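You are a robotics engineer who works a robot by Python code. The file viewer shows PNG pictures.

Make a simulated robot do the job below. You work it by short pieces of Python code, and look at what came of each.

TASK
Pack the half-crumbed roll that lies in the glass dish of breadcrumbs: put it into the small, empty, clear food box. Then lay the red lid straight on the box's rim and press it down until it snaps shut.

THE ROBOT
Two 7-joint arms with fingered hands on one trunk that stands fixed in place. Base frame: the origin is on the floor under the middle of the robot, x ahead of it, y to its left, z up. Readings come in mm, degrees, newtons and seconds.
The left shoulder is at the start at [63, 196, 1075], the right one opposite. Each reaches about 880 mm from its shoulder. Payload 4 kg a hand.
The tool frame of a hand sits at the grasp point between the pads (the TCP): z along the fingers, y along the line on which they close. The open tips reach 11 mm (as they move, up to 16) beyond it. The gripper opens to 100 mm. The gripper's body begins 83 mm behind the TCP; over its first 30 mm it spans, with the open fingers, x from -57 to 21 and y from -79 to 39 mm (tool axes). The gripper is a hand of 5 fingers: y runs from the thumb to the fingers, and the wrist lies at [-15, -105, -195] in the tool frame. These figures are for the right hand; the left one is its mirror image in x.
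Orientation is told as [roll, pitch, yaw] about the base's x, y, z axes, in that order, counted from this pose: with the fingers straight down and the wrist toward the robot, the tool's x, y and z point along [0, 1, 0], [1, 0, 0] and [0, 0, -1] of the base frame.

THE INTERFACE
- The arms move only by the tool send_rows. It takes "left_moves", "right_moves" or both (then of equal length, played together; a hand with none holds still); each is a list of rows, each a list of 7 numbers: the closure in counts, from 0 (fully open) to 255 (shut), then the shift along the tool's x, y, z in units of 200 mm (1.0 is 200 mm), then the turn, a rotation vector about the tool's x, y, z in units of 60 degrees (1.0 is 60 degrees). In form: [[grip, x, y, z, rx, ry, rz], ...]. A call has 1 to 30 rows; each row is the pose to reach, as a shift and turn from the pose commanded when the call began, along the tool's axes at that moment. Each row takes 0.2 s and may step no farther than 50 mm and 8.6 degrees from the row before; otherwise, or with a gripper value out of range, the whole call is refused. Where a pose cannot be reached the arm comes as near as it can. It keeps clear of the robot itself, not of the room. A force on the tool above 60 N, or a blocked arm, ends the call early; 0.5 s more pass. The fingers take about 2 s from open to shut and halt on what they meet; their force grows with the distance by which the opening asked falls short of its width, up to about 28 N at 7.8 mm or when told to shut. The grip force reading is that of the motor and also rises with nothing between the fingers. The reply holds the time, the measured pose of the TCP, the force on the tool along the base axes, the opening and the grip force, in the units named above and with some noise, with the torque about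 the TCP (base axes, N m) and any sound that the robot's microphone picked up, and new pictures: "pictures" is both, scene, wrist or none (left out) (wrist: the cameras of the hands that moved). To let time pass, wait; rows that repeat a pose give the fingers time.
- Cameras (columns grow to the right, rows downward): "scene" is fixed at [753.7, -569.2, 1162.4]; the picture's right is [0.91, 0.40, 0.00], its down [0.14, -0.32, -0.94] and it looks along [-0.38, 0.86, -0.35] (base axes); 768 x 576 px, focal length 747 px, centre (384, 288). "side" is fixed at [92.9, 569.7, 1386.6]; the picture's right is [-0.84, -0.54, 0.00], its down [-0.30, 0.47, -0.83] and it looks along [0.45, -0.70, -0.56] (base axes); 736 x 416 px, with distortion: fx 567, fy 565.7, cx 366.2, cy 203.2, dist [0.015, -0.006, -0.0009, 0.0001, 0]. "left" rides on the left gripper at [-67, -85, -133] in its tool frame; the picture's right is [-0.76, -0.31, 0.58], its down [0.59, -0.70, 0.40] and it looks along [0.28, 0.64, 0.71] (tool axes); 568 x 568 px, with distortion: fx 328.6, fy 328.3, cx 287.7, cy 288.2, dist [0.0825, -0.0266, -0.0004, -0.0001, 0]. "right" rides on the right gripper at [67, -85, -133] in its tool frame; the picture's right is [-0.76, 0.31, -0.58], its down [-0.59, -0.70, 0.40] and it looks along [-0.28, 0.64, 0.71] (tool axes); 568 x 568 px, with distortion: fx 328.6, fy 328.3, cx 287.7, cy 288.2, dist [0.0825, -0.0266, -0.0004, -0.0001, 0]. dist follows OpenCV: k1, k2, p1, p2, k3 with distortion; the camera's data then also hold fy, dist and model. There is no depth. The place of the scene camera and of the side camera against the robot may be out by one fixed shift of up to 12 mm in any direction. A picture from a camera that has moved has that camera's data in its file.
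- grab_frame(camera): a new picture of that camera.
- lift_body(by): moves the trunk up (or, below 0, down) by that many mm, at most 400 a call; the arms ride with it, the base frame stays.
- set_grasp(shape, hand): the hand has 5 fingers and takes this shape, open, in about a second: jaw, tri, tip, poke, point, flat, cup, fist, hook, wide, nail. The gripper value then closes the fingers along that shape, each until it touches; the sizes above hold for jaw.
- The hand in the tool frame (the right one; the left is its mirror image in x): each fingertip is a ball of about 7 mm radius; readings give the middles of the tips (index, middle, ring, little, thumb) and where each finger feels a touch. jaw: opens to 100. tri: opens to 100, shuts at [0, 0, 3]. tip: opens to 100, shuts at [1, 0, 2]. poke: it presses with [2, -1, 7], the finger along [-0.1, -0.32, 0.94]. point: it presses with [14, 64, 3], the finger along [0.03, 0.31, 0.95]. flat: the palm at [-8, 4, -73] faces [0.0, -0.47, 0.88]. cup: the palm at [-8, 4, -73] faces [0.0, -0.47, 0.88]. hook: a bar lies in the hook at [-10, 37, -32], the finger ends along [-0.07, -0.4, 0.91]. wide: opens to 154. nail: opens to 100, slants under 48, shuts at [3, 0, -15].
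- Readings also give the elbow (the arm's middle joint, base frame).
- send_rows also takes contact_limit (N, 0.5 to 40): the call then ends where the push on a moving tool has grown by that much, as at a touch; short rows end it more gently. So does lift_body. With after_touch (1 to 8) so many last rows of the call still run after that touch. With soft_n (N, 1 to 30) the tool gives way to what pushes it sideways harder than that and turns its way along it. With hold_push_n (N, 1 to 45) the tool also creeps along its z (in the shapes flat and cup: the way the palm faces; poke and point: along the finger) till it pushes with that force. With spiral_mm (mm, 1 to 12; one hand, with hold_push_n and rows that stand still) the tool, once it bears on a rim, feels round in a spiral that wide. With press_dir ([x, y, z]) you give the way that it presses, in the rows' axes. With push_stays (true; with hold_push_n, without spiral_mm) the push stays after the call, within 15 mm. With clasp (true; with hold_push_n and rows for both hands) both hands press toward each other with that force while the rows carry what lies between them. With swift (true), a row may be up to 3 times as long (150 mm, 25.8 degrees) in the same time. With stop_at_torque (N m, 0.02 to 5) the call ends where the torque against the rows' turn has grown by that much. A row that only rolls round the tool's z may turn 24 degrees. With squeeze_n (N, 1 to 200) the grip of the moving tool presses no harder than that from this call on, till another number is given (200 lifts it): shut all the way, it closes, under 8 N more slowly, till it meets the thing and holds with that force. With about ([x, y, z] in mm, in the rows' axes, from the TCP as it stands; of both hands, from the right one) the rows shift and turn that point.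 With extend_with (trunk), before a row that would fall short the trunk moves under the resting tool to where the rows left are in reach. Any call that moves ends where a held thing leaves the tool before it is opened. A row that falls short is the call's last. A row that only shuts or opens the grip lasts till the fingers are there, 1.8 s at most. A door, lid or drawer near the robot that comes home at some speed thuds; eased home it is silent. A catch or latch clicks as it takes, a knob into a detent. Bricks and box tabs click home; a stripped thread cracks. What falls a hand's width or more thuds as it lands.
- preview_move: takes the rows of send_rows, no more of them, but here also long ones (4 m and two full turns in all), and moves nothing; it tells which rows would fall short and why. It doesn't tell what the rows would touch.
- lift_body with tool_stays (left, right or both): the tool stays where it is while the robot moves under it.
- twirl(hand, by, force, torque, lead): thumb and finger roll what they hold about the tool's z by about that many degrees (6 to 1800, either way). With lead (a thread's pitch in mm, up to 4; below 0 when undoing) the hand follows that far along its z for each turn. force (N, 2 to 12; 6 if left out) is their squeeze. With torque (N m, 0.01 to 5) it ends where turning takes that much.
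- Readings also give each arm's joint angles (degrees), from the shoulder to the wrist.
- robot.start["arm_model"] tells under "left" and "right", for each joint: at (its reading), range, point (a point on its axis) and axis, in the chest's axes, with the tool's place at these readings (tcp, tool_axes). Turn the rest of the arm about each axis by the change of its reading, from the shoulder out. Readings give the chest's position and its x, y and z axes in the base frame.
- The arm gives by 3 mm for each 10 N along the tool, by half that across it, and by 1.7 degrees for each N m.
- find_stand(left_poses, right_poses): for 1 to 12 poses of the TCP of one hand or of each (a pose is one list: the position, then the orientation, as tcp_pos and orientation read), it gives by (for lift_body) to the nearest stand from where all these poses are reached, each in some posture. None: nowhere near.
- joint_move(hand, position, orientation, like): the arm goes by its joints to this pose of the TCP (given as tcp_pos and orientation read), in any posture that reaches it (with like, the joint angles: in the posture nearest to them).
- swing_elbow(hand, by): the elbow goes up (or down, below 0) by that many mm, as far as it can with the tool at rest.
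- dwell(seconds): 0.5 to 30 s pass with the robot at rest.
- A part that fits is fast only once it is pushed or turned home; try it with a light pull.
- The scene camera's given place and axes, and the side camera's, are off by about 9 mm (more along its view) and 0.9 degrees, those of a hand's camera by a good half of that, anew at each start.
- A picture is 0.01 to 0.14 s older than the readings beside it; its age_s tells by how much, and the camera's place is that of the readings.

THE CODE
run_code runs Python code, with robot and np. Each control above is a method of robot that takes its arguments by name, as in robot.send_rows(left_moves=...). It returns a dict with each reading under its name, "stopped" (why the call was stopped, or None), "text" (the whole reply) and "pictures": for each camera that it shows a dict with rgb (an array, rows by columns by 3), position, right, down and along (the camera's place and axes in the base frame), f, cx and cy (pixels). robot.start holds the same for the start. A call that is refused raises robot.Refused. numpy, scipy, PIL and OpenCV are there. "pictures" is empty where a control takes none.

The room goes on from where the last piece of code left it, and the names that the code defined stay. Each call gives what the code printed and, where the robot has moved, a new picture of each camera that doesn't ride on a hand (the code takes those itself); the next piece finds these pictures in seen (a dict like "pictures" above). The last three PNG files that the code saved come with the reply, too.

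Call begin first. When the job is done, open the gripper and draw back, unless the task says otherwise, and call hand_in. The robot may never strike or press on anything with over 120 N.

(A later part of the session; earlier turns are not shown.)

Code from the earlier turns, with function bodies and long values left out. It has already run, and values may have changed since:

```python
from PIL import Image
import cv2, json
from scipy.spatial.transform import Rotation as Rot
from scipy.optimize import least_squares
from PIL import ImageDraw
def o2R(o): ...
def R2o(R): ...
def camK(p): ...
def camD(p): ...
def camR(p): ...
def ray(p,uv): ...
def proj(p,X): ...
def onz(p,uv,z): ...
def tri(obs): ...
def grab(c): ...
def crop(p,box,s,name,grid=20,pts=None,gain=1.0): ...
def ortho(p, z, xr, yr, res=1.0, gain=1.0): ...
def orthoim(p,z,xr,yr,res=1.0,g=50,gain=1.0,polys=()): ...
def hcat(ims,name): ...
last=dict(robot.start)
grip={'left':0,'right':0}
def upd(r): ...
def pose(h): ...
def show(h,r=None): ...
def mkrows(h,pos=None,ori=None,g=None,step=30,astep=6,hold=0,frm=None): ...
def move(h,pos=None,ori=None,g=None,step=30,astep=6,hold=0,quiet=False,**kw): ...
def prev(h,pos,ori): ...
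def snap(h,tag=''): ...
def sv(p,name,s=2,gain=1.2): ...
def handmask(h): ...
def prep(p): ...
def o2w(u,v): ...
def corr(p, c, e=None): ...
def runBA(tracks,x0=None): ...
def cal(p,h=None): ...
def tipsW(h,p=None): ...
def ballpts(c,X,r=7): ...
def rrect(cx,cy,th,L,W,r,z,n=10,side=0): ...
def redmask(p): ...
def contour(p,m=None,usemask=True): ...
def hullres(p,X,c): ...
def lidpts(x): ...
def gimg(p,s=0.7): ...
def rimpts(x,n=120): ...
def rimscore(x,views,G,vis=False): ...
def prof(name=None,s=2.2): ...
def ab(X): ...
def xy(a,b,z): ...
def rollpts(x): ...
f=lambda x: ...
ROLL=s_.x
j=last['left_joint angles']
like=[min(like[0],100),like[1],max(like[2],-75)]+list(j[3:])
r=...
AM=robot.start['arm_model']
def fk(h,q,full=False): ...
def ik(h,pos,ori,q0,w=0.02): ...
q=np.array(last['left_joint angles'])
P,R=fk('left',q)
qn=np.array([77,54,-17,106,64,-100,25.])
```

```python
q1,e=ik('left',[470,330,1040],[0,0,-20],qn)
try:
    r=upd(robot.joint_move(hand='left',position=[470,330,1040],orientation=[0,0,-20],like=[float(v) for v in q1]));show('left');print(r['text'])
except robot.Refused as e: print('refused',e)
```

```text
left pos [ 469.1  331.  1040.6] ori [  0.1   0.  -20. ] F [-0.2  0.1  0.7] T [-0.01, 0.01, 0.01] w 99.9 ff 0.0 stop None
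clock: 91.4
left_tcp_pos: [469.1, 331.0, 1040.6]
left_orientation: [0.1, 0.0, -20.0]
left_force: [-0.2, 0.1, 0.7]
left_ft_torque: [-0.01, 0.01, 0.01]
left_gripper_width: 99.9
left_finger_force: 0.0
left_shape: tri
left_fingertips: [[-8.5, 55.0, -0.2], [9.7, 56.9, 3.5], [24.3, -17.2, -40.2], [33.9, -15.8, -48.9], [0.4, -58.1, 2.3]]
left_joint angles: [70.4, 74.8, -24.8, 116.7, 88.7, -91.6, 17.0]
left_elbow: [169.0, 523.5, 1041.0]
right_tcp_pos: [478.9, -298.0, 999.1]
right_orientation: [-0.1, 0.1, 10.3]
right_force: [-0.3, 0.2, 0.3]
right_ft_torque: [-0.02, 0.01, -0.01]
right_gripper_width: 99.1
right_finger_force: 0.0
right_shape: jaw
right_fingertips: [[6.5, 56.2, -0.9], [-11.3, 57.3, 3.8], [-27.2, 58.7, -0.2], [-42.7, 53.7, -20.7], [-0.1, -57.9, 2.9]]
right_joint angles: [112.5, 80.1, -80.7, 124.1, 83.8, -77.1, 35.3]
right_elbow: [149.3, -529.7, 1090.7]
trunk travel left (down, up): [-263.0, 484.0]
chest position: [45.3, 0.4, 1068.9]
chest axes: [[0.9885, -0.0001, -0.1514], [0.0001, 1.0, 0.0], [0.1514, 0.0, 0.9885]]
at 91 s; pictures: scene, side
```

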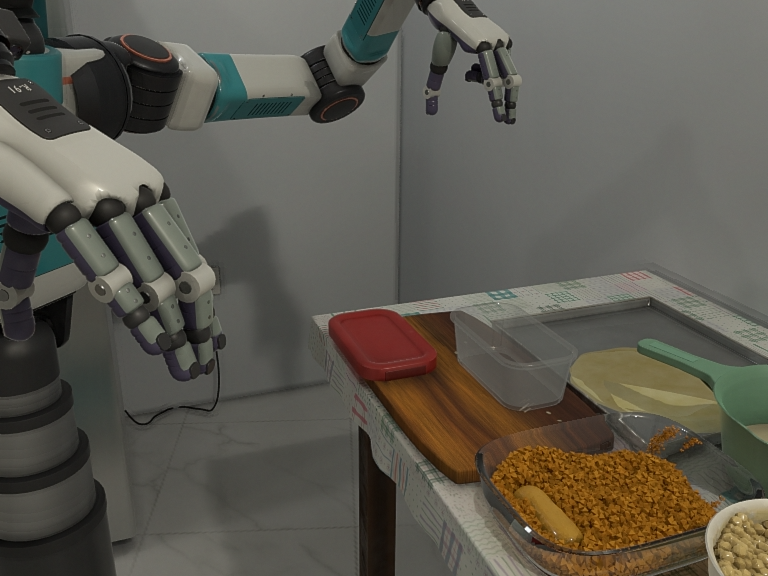

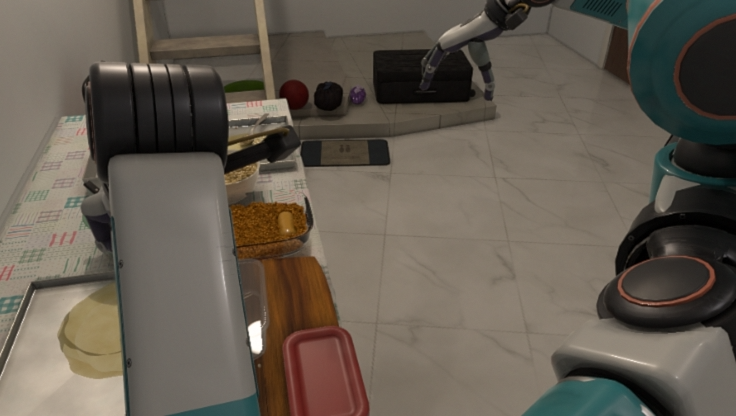

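```python
move('left',[577,165,960],[0,0,-45]);print(last['left_joint angles'],last['left_elbow'])
move('left',[682,-57,900],[0,0,-45]);print(last['left_joint angles'],last['left_elbow'])
pa=cal(snap('left'))
move('left',[682,-57,835],[0,0,-45])
pb=cal(snap('left'))
print(last['left_fingertips'],last['left_joint angles'],last['left_elbow'])
hcat([Image.fromarray(pa['rgb']),Image.fromarray(pb['rgb'])],'a.png')
u=proj(pb,xy(*ROLL[:3]))[0].astype(int)
crop(pb,(u[0]-90,u[1]-90,u[0]+90,u[1]+90),5,'b.png',gain=1.5,grid=10,pts=proj(pb,rollpts(ROLL))[::2])
```

```text
left pos [578.5 163.8 959.8] ori [  0.1  -0.1 -45.1] F [-0.4  1.1 -0.2] T [0.0, -0.01, 0.01] w 99.9 ff 0.0 stop None
[75.5, 44.9, -41.1, 102.9, 77.4, -86.9, 1.8] [309.8, 423.2, 980.7]
left pos [681.1 -57.7 899.9] ori [ -0.1   0.1 -45.1] F [-0.3 -0.7 -0.2] T [-0.01, 0.01, 0.01] w 99.9 ff 0.0 stop None
[82.5, 10.0, -54.0, 69.3, 59.4, -76.3, 2.9] [398.7, 232.4, 982.8]
left pos [680.9 -56.2 833.6] ori [ -0.1   0.  -45.1] F [-0.2 -1.2  0.9] T [-0.05, 0.0, 0.01] w 99.9 ff 0.0 stop None
[[-8.5, 55.0, -0.2], [9.7, 56.9, 3.5], [24.3, -17.2, -40.2], [33.9, -15.8, -48.9], [0.4, -58.1, 2.3]] [77.3, 11.1, -57.0, 69.5, 57.5, -70.1, 2.3] [387.5, 239.2, 952.6]
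at 98 s; pictures: scene, side, a.png, b.png
```

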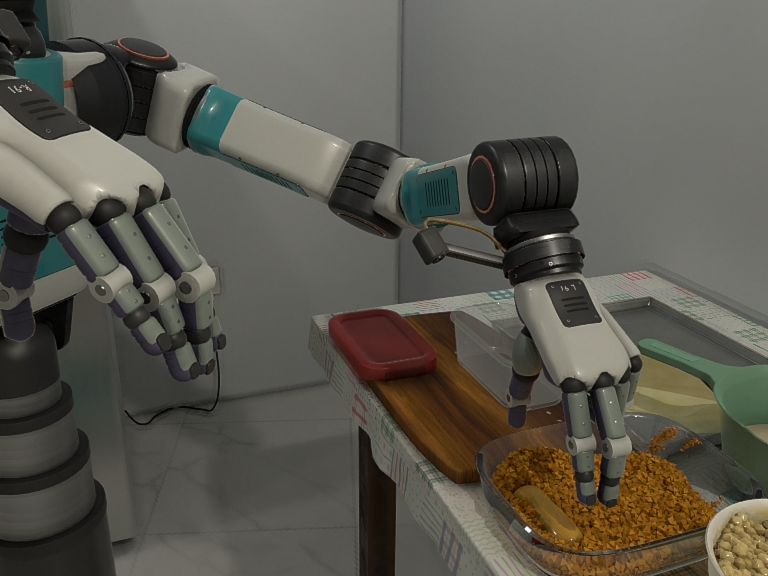

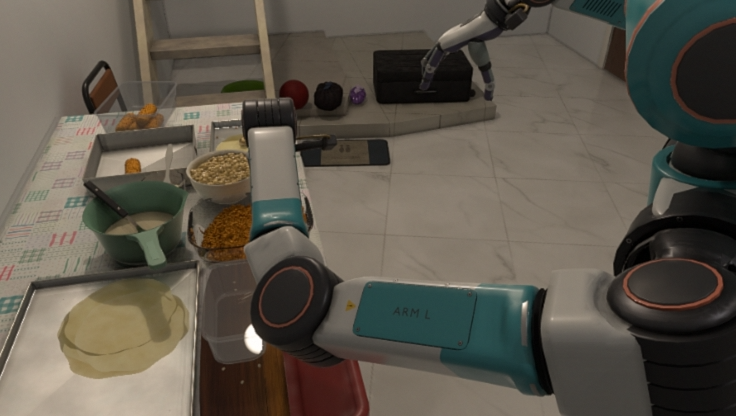

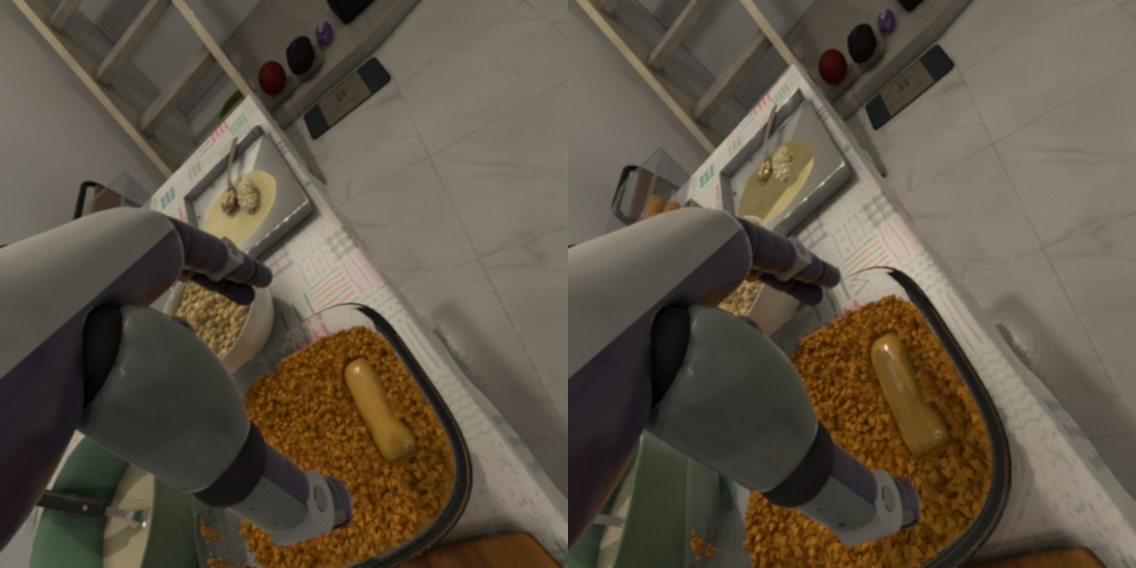

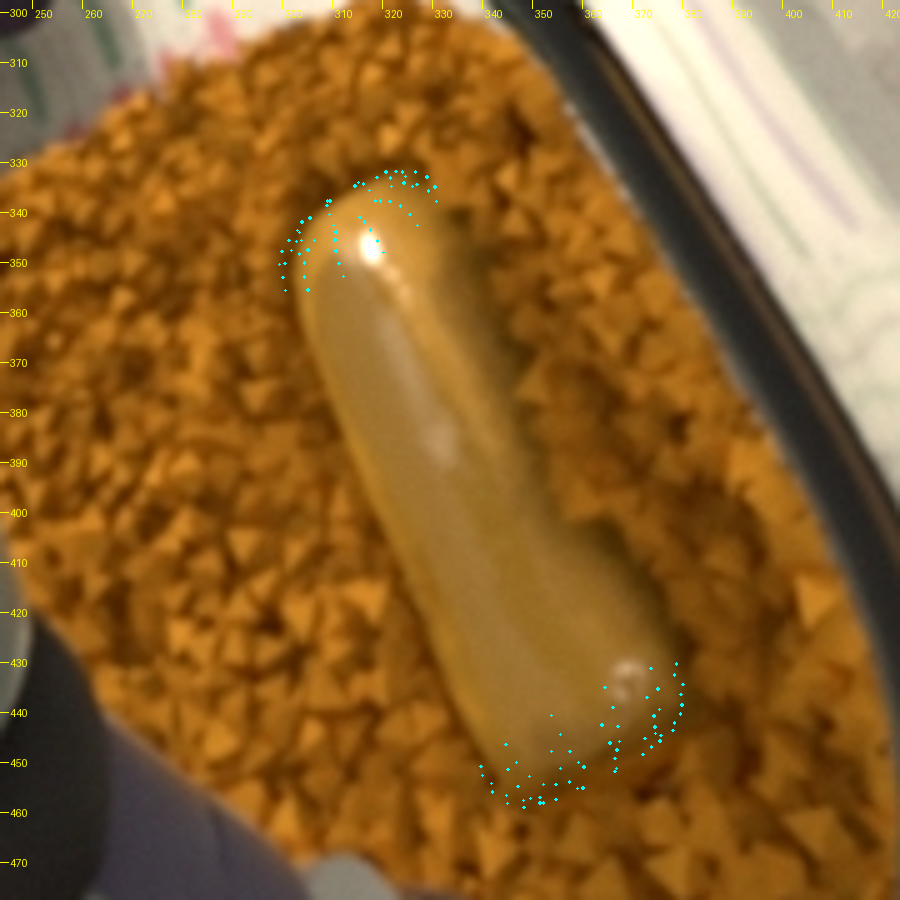

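```python
move('left',xy(523.5,441.5,800),[0,0,-45],g=25,hold=2)
print(last['left_fingertips'])
r=move('left',xy(523.5,441.5,770),[0,0,-45],step=2,contact_limit=2.5)
print(r['text'][:900])
pc=cal(snap('left'));show('left');print(ab(tipsW('left')))
crop(pc,(180,220,460,568),3,'a.png',gain=1.6)
crop(grab('scene'),(460,400,660,576),5,'b.png',gain=1.5)
```

```text
left pos [683.6 -59.1 801.7] ori [ -0.1  -0.1 -44.6] F [-0.4  0.6  0.5] T [-0.01, 0.02, 0.0] w 90.6 ff 0.1 stop None
[[-8.6, 51.0, 1.0], [9.0, 52.3, 4.0], [23.7, -16.8, -40.7], [33.9, -15.8, -48.9], [0.7, -53.2, 2.4]]
left pos [683.8 -55.8 771.6] ori [ -0.1  -0.1 -45.2] F [0.2 1.2 1.6] T [-0.05, -0.04, 0.05] w 90.8 ff 0.1 stop None
clock: 102.2
left_tcp_pos: [683.8, -55.8, 771.6]
left_orientation: [-0.1, -0.1, -45.2]
left_force: [0.2, 1.2, 1.6]
left_ft_torque: [-0.05, -0.04, 0.05]
left_gripper_width: 90.8
left_finger_force: 0.1
left_shape: tri
left_fingertips: [[-8.6, 51.0, 1.0], [9.0, 52.3, 4.0], [23.7, -16.8, -40.7], [33.9, -15.8, -48.9], [0.7, -53.2, 2.4]]
left_touch: [[-12.4, 57.0, 5.7], -, -, -, -]
left_joint angles: [72.1, 10.5, -58.2, 66.3, 55.0, -63.9, -0.2]
left_elbow: [380.7, 232.1, 922.2]
right_tcp_pos: [478.9, -297.9, 999.1]
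right_orientation: [-0.2, 0.0, 10.3]
right_force: [-0.4, 0.0, 0.1]
right_ft_torque: [0.0, 0.02, -0.01]
right_gripper_width: 99.1
right_finger_force: 0.1
right_shape: jaw
right_fingertips: [[6.5, 56.2, -0.9], [-11.3, 57.3, 3.8], [-27.2, 58.7, -0.2], [-42.7, 53.7, -20.7], [-0.1, -57.9, 2.9]]
right_joint angles: [112.9, 80.0, -80.3, 124.0, 84.2, -77.6, 35.3]
right_elbow: [153.4, -525.8
left pos [683.7 -55.8 771.5] ori [ -0.1  -0.1 -45. ] F [0.3 1.9 1.8] T [-0.07, -0.02, 0.06] w 90.9 ff 0.0 stop None
[[574.61 435.39 770.11]
 [575.21 452.99 767.58]
 [506.03 467.76 812.13]
 [507.02 477.98 820.31]
 [469.71 444.69 769.01]]
at 104 s; pictures: scene, side, a.png, b.png
```

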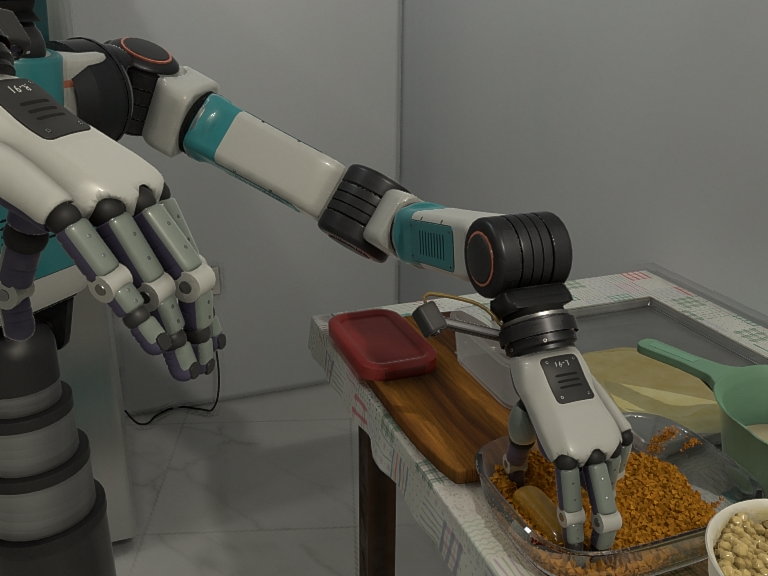

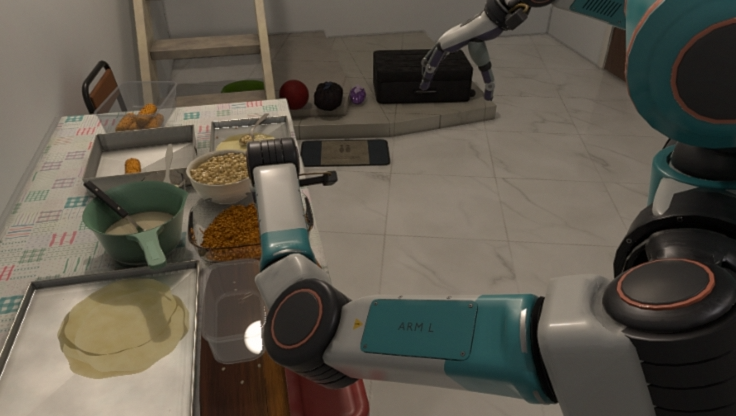

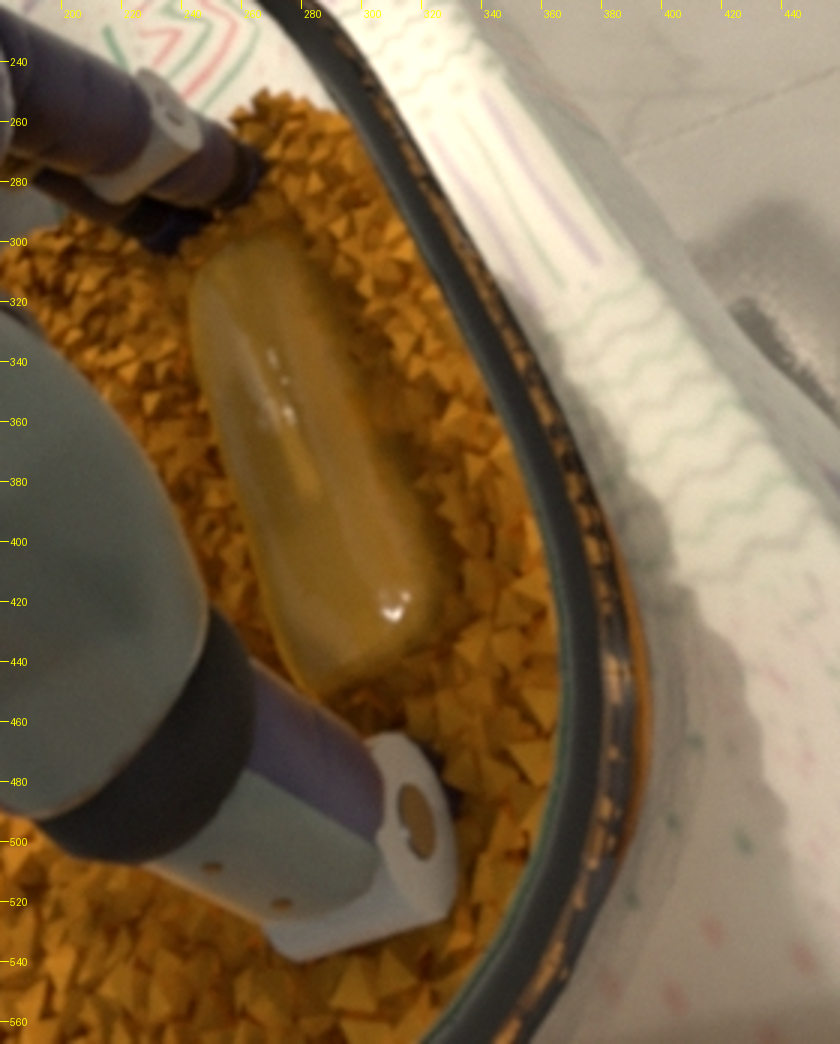

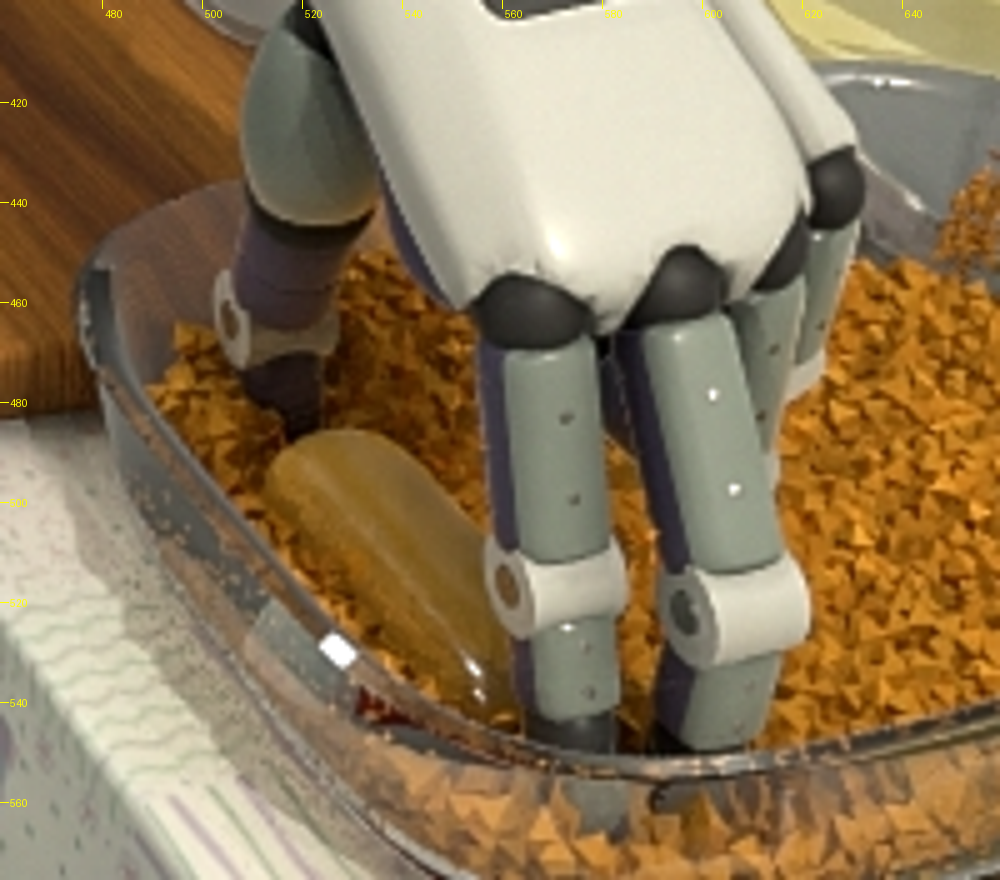

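```python
def rel(h,d,g=None,n=1,hold=0,rv=(0,0,0),**kw):
    p,R=pose(h);dd=R.T@np.array(d,float);rr=R.T@np.array(rv,float)
    if g is not None: grip[h]=g
    rows=[[float(grip[h])]+[float(v) for v in dd*i/n/200]+[float(v) for v in rr*i/n/60] for i in range(1,n+1)]
    r=upd(robot.send_rows(**{h+'_moves':rows+[rows[-1]]*hold},**kw));show(h,r)
    for l in r['text'].split('\n'):
        if (l.startswith(h+'_touch') or not l.startswith(('left_','right_','clock','chest','trunk'))): print('   ',l)
    return r
rel('left',[0,0,0],g=40,hold=1,squeeze_n=6)
rel('left',xy(0,-2,0.5),hold=1)
r=rel('left',[0,0,0],g=255,hold=3,squeeze_n=6)
print(last['left_fingertips'])
pc=cal(snap('left'));show('left');print(ab(tipsW('left')))
crop(pc,(180,220,460,568),3,'a.png',gain=1.6)
```

```text
left pos [682.7 -57.5 770.6] ori [ -0.1   0.1 -45.2] F [0.3 0.4 0.7] T [0.0, 0.04, -0.03] w 86.3 ff 0.1 stop None
    left joints allow a turn about the tool's z of: [40.0, -110.0]
left pos [681.7 -58.4 770.8] ori [ -0.1   0.  -45. ] F [0.9 1.  1.3] T [-0.08, -0.03, 0.02] w 85.6 ff 0.1 stop None
    left_touch: [[-12.6, 55.0, 7.3], -, -, -, -]
    left joints allow a turn about the tool's z of: [40.0, -110.0]
left pos [681.  -57.9 770.3] ori [  0.    0.1 -45.1] F [-0.8 -0.4 -1.1] T [0.01, 0.02, 0.01] w 54.3 ff 0.0 stop None
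    left joints allow a turn about the tool's z of: [40.0, -110.0]
[[-9.2, 29.6, 3.6], [8.0, 32.9, 3.1], [23.4, -15.9, -41.3], [33.6, -15.4, -48.0], [0.5, -40.3, 2.8]]
left pos [681.  -57.9 770.3] ori [  0.    0.1 -45.1] F [ 0.2 -1.1  0.7] T [0.03, 0.01, 0.03] w 46.6 ff 0.1 stop None
[[547.76 432.35 767.06]
 [549.29 448.75 766.15]
 [506.69 464.03 811.63]
 [507.22 474.22 818.33]
 [481.28 441.17 766.47]]
at 111 s; pictures: scene, side, a.png
```

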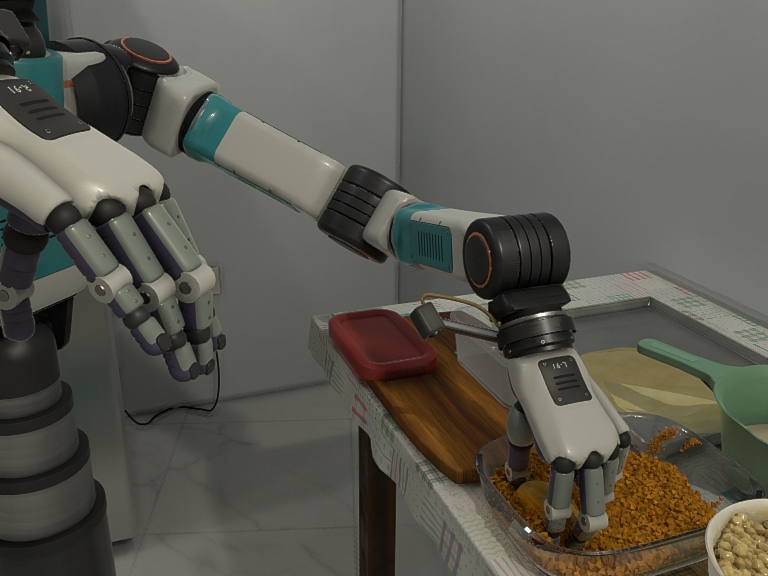

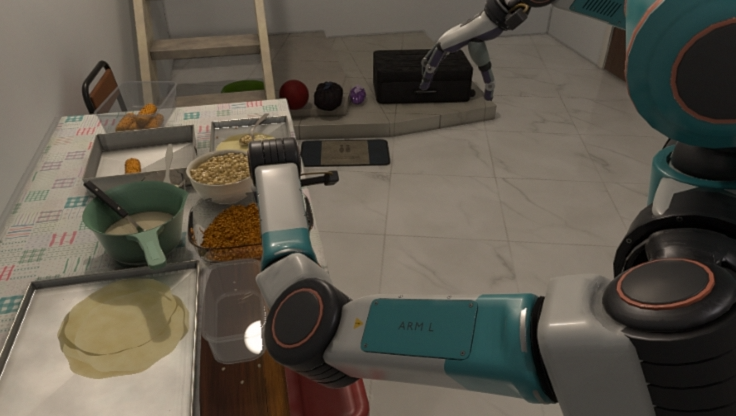

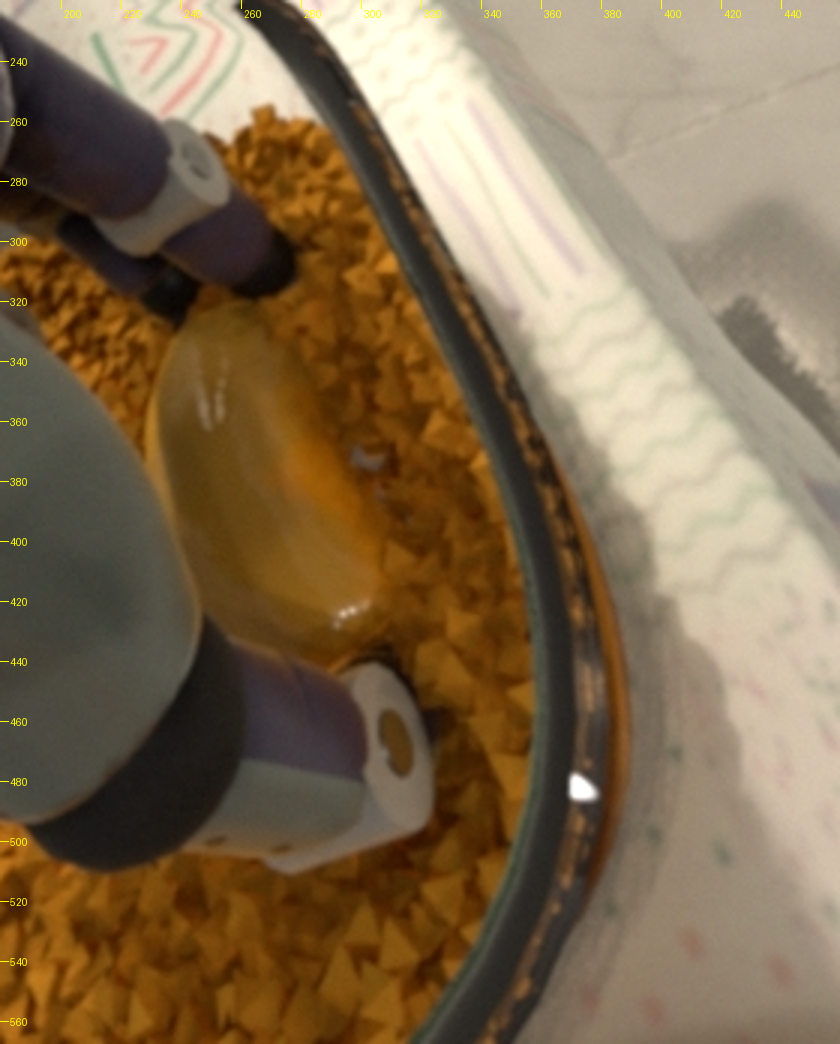

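```python
pc0=cal(dict(grab('left'),hand='left'))
r=rel('left',[0,0,0],g=45,hold=2)
print(last['left_fingertips'])
upd(robot.dwell(seconds=1))
pc=cal(snap('left'));show('left')
hcat([crop(pc0,(180,220,460,568),3,'a.png',gain=1.8),crop(pc,(180,220,460,568),3,'a.png',gain=1.8)],'a.png')
crop(grab('scene'),(460,400,660,576),5,'b.png',gain=1.5)
```

```text
left pos [681.1 -57.7 770.6] ori [  0.    0.  -45.1] F [-0.2 -0.4  0. ] T [-0.01, 0.02, -0.03] w 81.5 ff 0.1 stop None
    left_touch: [[-13.2, 53.6, 7.3], -, -, -, -]
    left joints allow a turn about the tool's z of: [40.0, -110.0]
[[-8.3, 47.7, 3.0], [9.2, 47.9, 3.3], [23.4, -15.9, -41.3], [33.6, -15.4, -48.0], [-1.1, -48.7, 3.6]]
left pos [681.1 -57.6 770.7] ori [  0.    0.  -45.1] F [-0.5  1.3  1. ] T [-0.04, -0.01, -0.01] w 82.6 ff 0.0 stop None
at 120 s; pictures: scene, side, a.png, b.png
```

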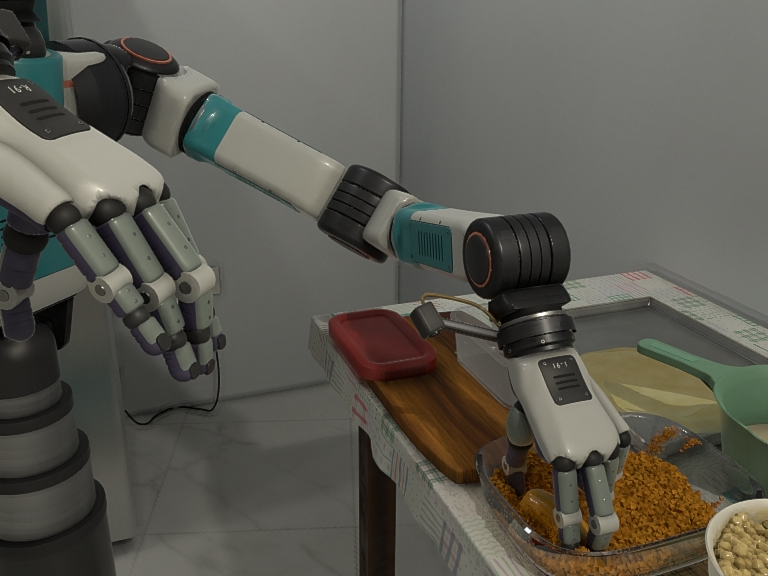

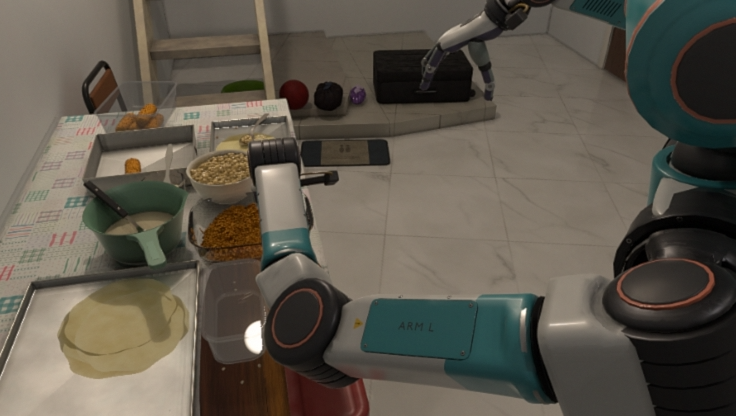

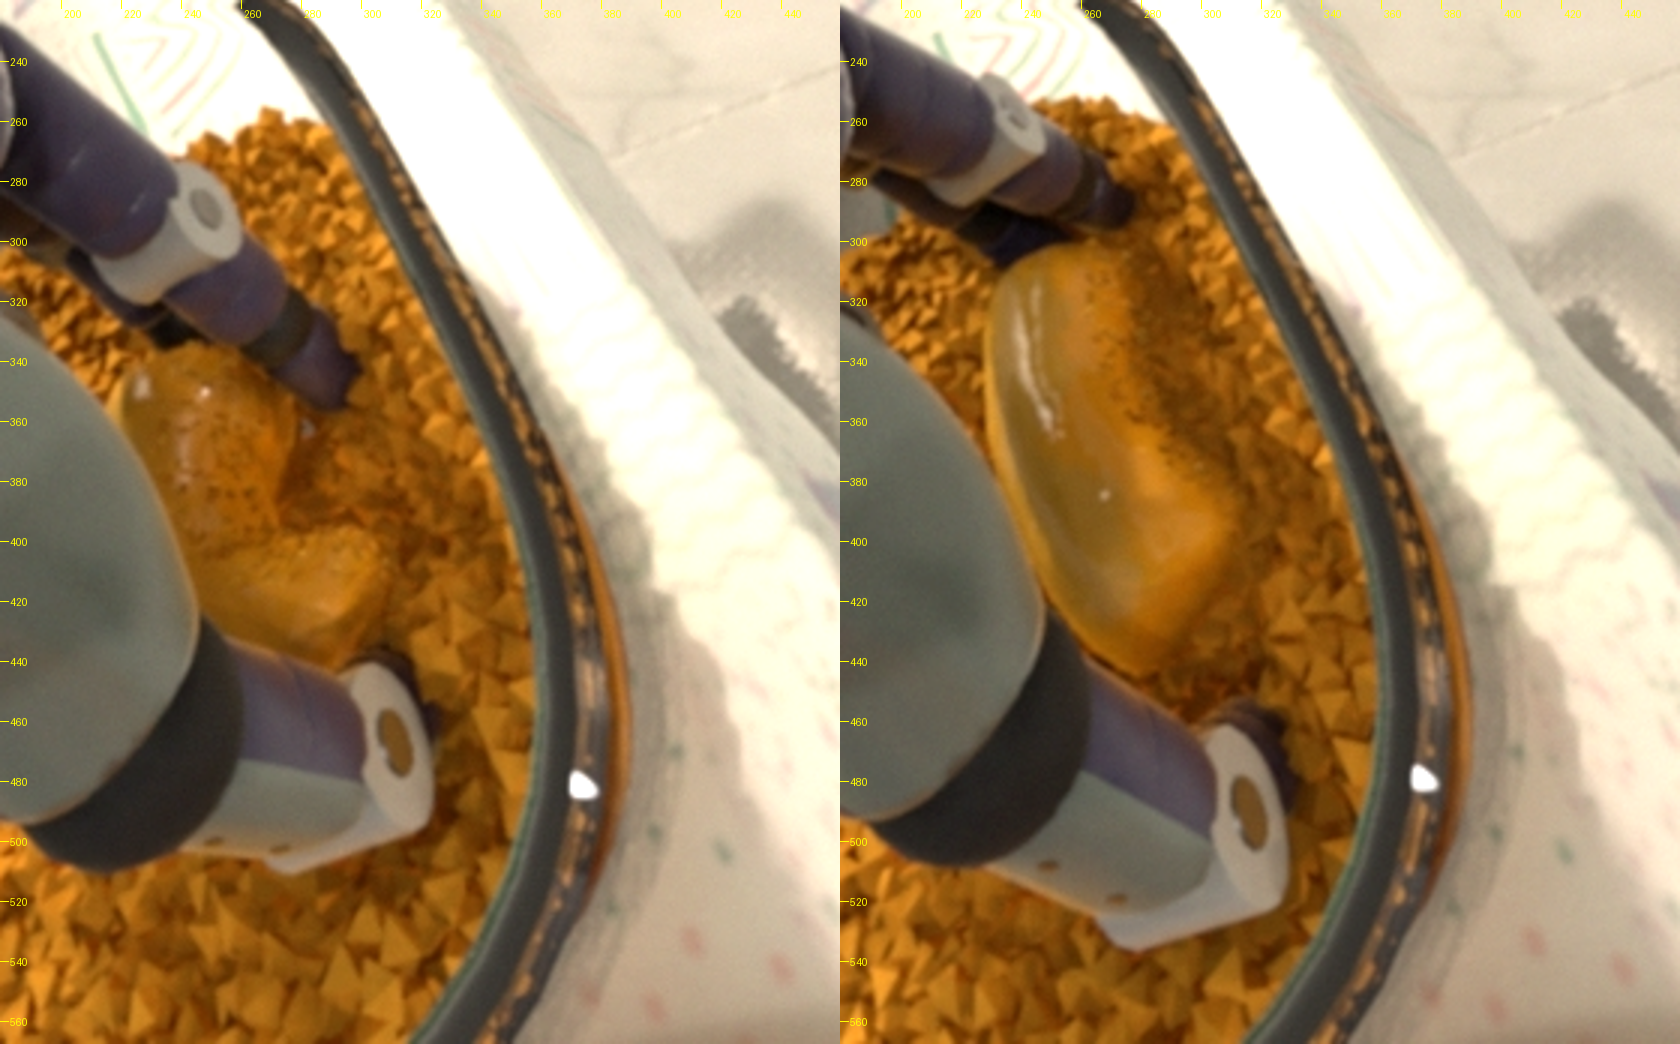

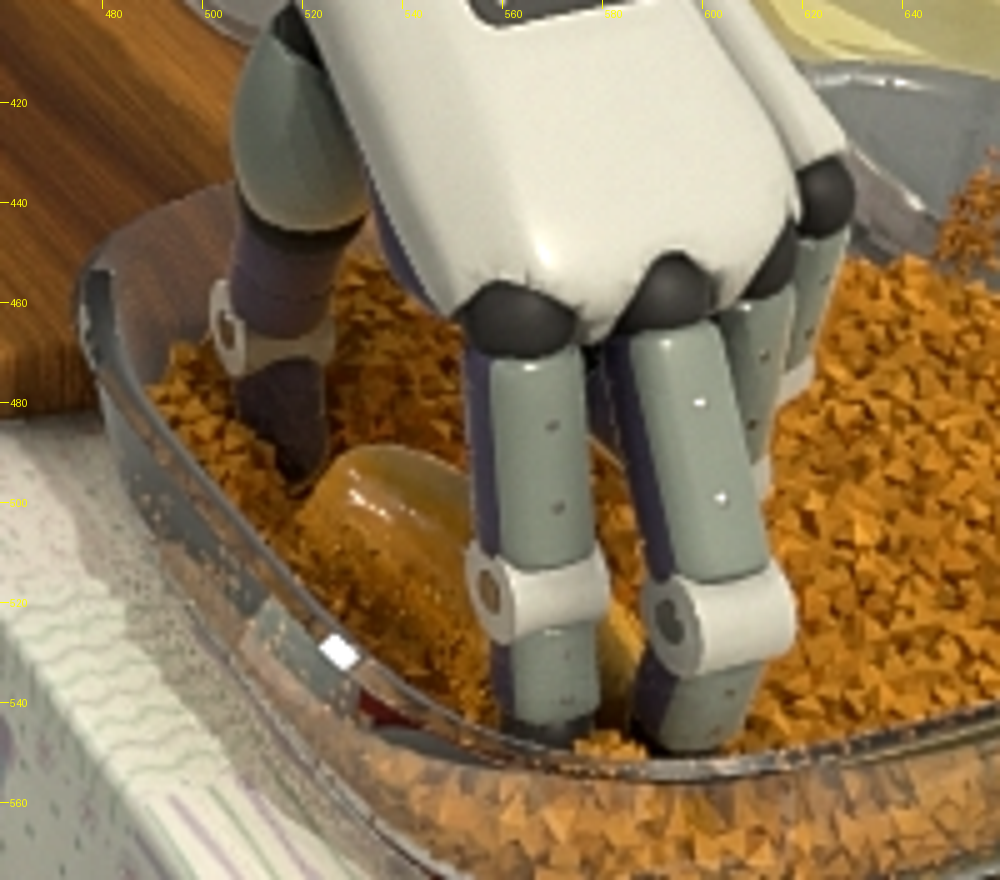

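```python
rel('left',xy(0,1.5,8),n=2)
rel('left',[0,0,55],n=8)
upd(robot.dwell(seconds=1))
pb2=cal(snap('left'))
u=proj(pb2,xy(*ROLL[:3]))[0].astype(int)
crop(pb2,(u[0]-90,u[1]-90,u[0]+90,u[1]+90),5,'a.png',gain=1.5,grid=10)
move('left',xy(470,460,900),[0,0,-45])
pa2=cal(snap('left'))
s2=cal(dict(grab('scene'),hand='scene'))
crop(s2,(460,420,660,576),5,'b.png',gain=1.5)
hcat([orthoim(p,775,(590,770),(-150,30),0.33,gain=1.5,g=20) for p in (pb2,pa2,s2)],'c.png')
```

```text
left pos [682.4 -56.8 777.7] ori [  0.    0.1 -45.1] F [ 0.2  0.1 -0.4] T [0.02, -0.01, -0.01] w 77.1 ff 0.1 stop None
    left joints allow a turn about the tool's z of: [40.0, -110.0]
left pos [682.6 -57.3 832.3] ori [ -0.1   0.1 -45.1] F [ 0.  -0.6 -0.9] T [0.01, -0.02, 0.04] w 77.1 ff 0.1 stop None
    left joints allow a turn about the tool's z of: [50.0, -110.0]
left pos [658.5  -6.9 900.3] ori [ -0.1   0.  -45.1] F [-0.1 -0.4  0. ] T [-0.01, 0.0, -0.01] w 77.1 ff 0.0 stop None
at 129 s; pictures: scene, side, a.png, b.png, c.png
```

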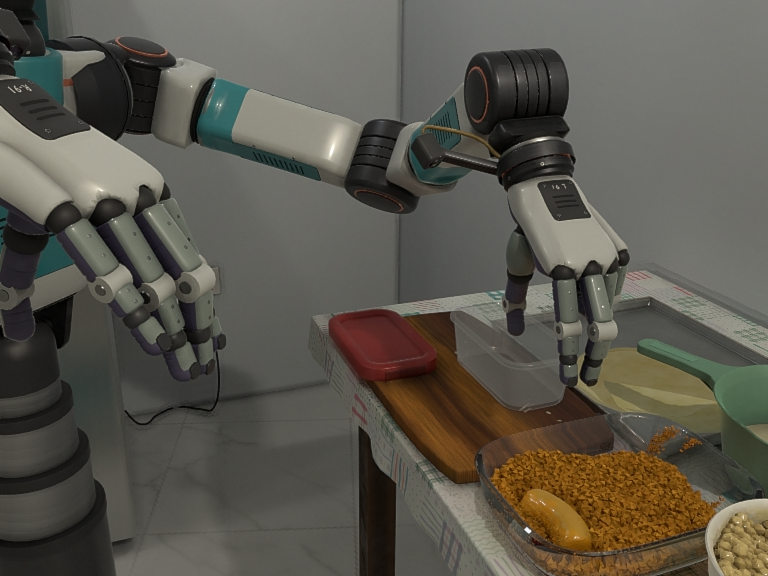

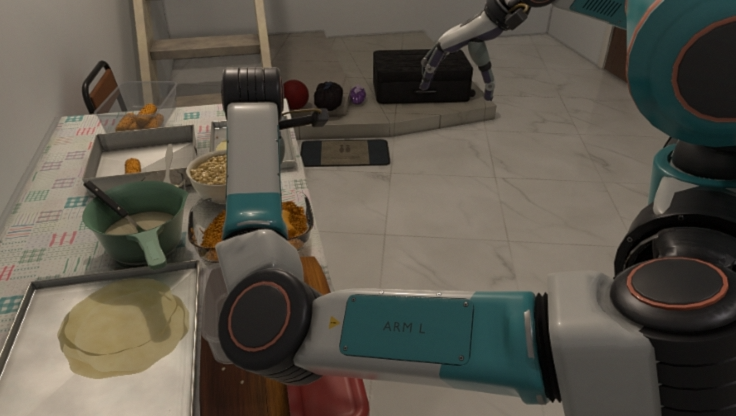

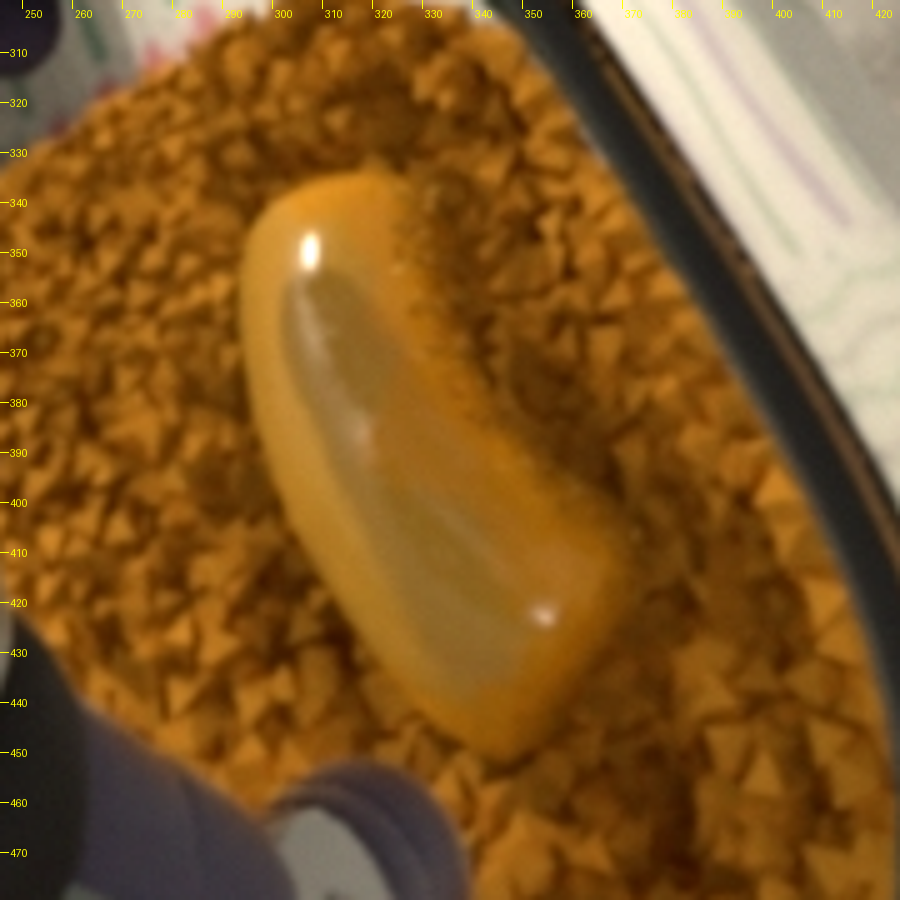

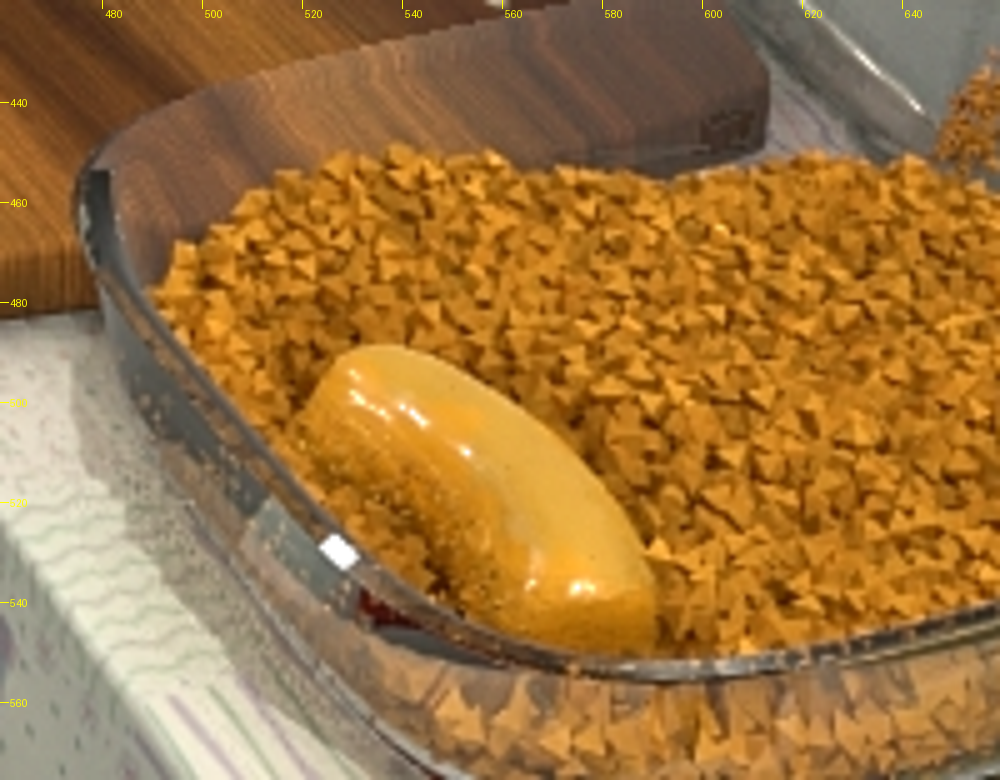

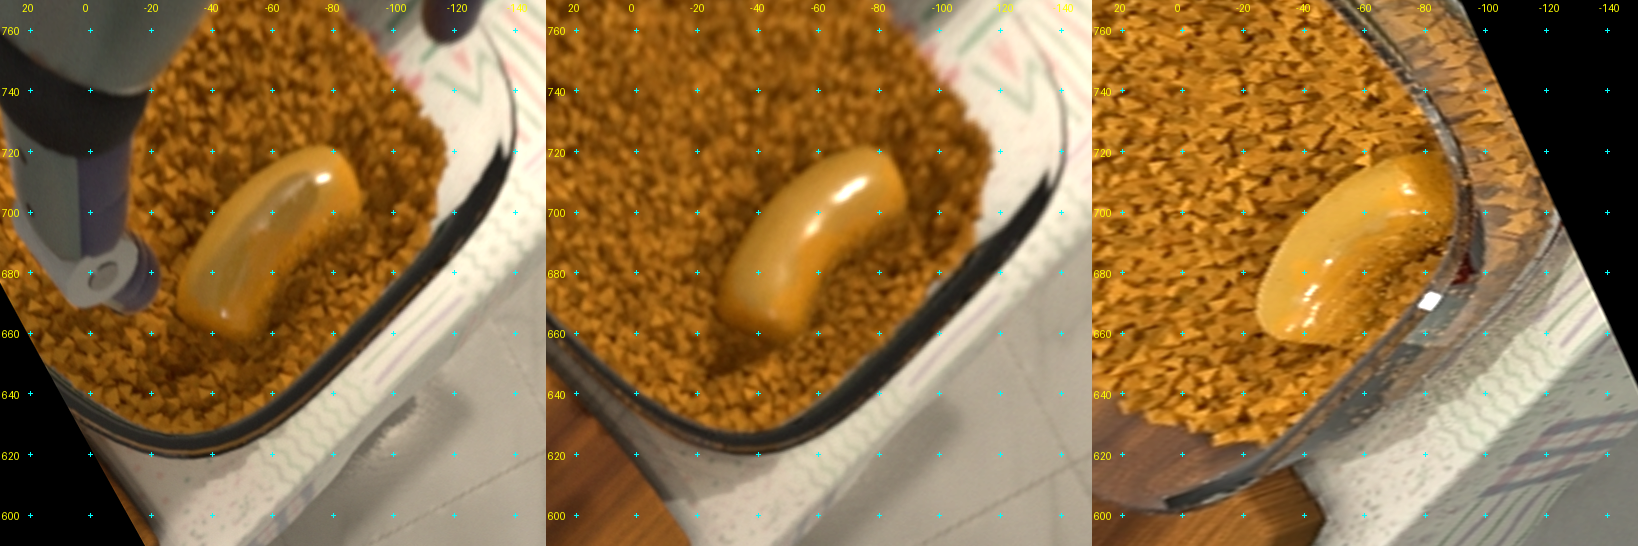

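```python
move('left',[560,330,1000],[0,0,-10],g=0)
move('left',[540,480,1000],[0,0,0]);print(last['left_joint angles'])
upd(robot.set_grasp(shape='tri',hand='right'));grip['right']=0
move('right',xy(529,454,920),[0,0,45],g=150);print(last['right_joint angles'],last['right_elbow'])
p1=cal(snap('right'))
move('right',xy(529,454,830),[0,0,45])
p2=cal(snap('right'));print(last['right_fingertips'],last['right_joint angles'],last['right_elbow'])
hcat([Image.fromarray(p1['rgb']),Image.fromarray(p2['rgb'])],'a.png')
def oab(p,z,ar,br,res=0.3,g=10,gain=1.5,pts=()):
    A,B=np.meshgrid(np.arange(ar[0],ar[1],res),np.arange(br[1],br[0],-res))
    W=np.c_[((A+B)/2**.5).ravel(),((B-A)/2**.5).ravel(),np.full(A.size,z)]
    uv=proj(p,W).astype(np.float32)
    a=cv2.remap(p['rgb'],uv[:,0].reshape(A.shape),uv[:,1].reshape(A.shape),cv2.INTER_CUBIC)
    im=Image.fromarray(np.clip(a*float(gain),0,255).astype(np.uint8));d=ImageDraw.Draw(im)
    for a_ in range(int(ar[0]//g+1)*g,int(ar[1]),g):
        for b_ in range(int(br[0]//g+1)*g,int(br[1]),g):
            U=(a_-ar[0])/res;W_=(br[1]-b_)/res;d.ellipse([U-.8,W_-.8,U+.8,W_+.8],fill=(0,255,255))
        d.text(((a_-ar[0])/res-8,2),str(a_),fill=(255,255,0))
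    for b_ in range(int(br[0]//g+1)*g,int(br[1]),g): d.text((2,(br[1]-b_)/res-5),str(b_),fill=(255,255,0))
    for q in pts:
        U=(q[0]-ar[0])/res;W_=(br[1]-q[1])/res;d.ellipse([U-1,W_-1,U+1,W_+1],fill=(0,255,0))
    return im
hcat([oab(p,774,(470,590),(385,500),0.22) for p in (p1,p2,pa2)],'b.png')
```

```text
left pos [ 558.1  328.4 1000.5] ori [  0.    0.1 -10. ] F [-0.1  0.1 -0.2] T [0.03, 0.01, 0.02] w 98.0 ff 0.2 stop None
left pos [ 539.4  480.5 1001.5] ori [0.1 0.1 0. ] F [-0.1  0.1  0.6] T [0.04, -0.01, -0.02] w 98.0 ff 0.0 stop None
[67.4, 76.8, -29.2, 94.6, 77.0, -84.1, 11.0]
right pos [697.  -54.6 919.6] ori [ 0.3 -0.3 44.7] F [0.3 0.  0.6] T [0.0, 0.01, -0.03] w 40.7 ff 0.0 stop None
[101.7, 28.4, -85.2, 71.5, 91.7, -59.3, -1.7] [381.7, -332.6, 1080.0]
right pos [696.  -52.2 832. ] ori [-0.2 -0.1 45.2] F [-0.3 -0.7 -0.1] T [-0.03, -0.02, 0.0] w 40.7 ff 0.0 stop None
[[8.3, 28.2, 4.8], [-9.7, 28.1, 3.9], [-22.4, -16.5, -42.2], [-32.0, -15.6, -47.9], [-0.1, -28.1, 3.1]] [93.6, 28.6, -87.8, 72.4, 86.6, -51.3, -1.8] [380.4, -335.0, 1039.1]
at 139 s; pictures: scene, side, a.png, b.png
```

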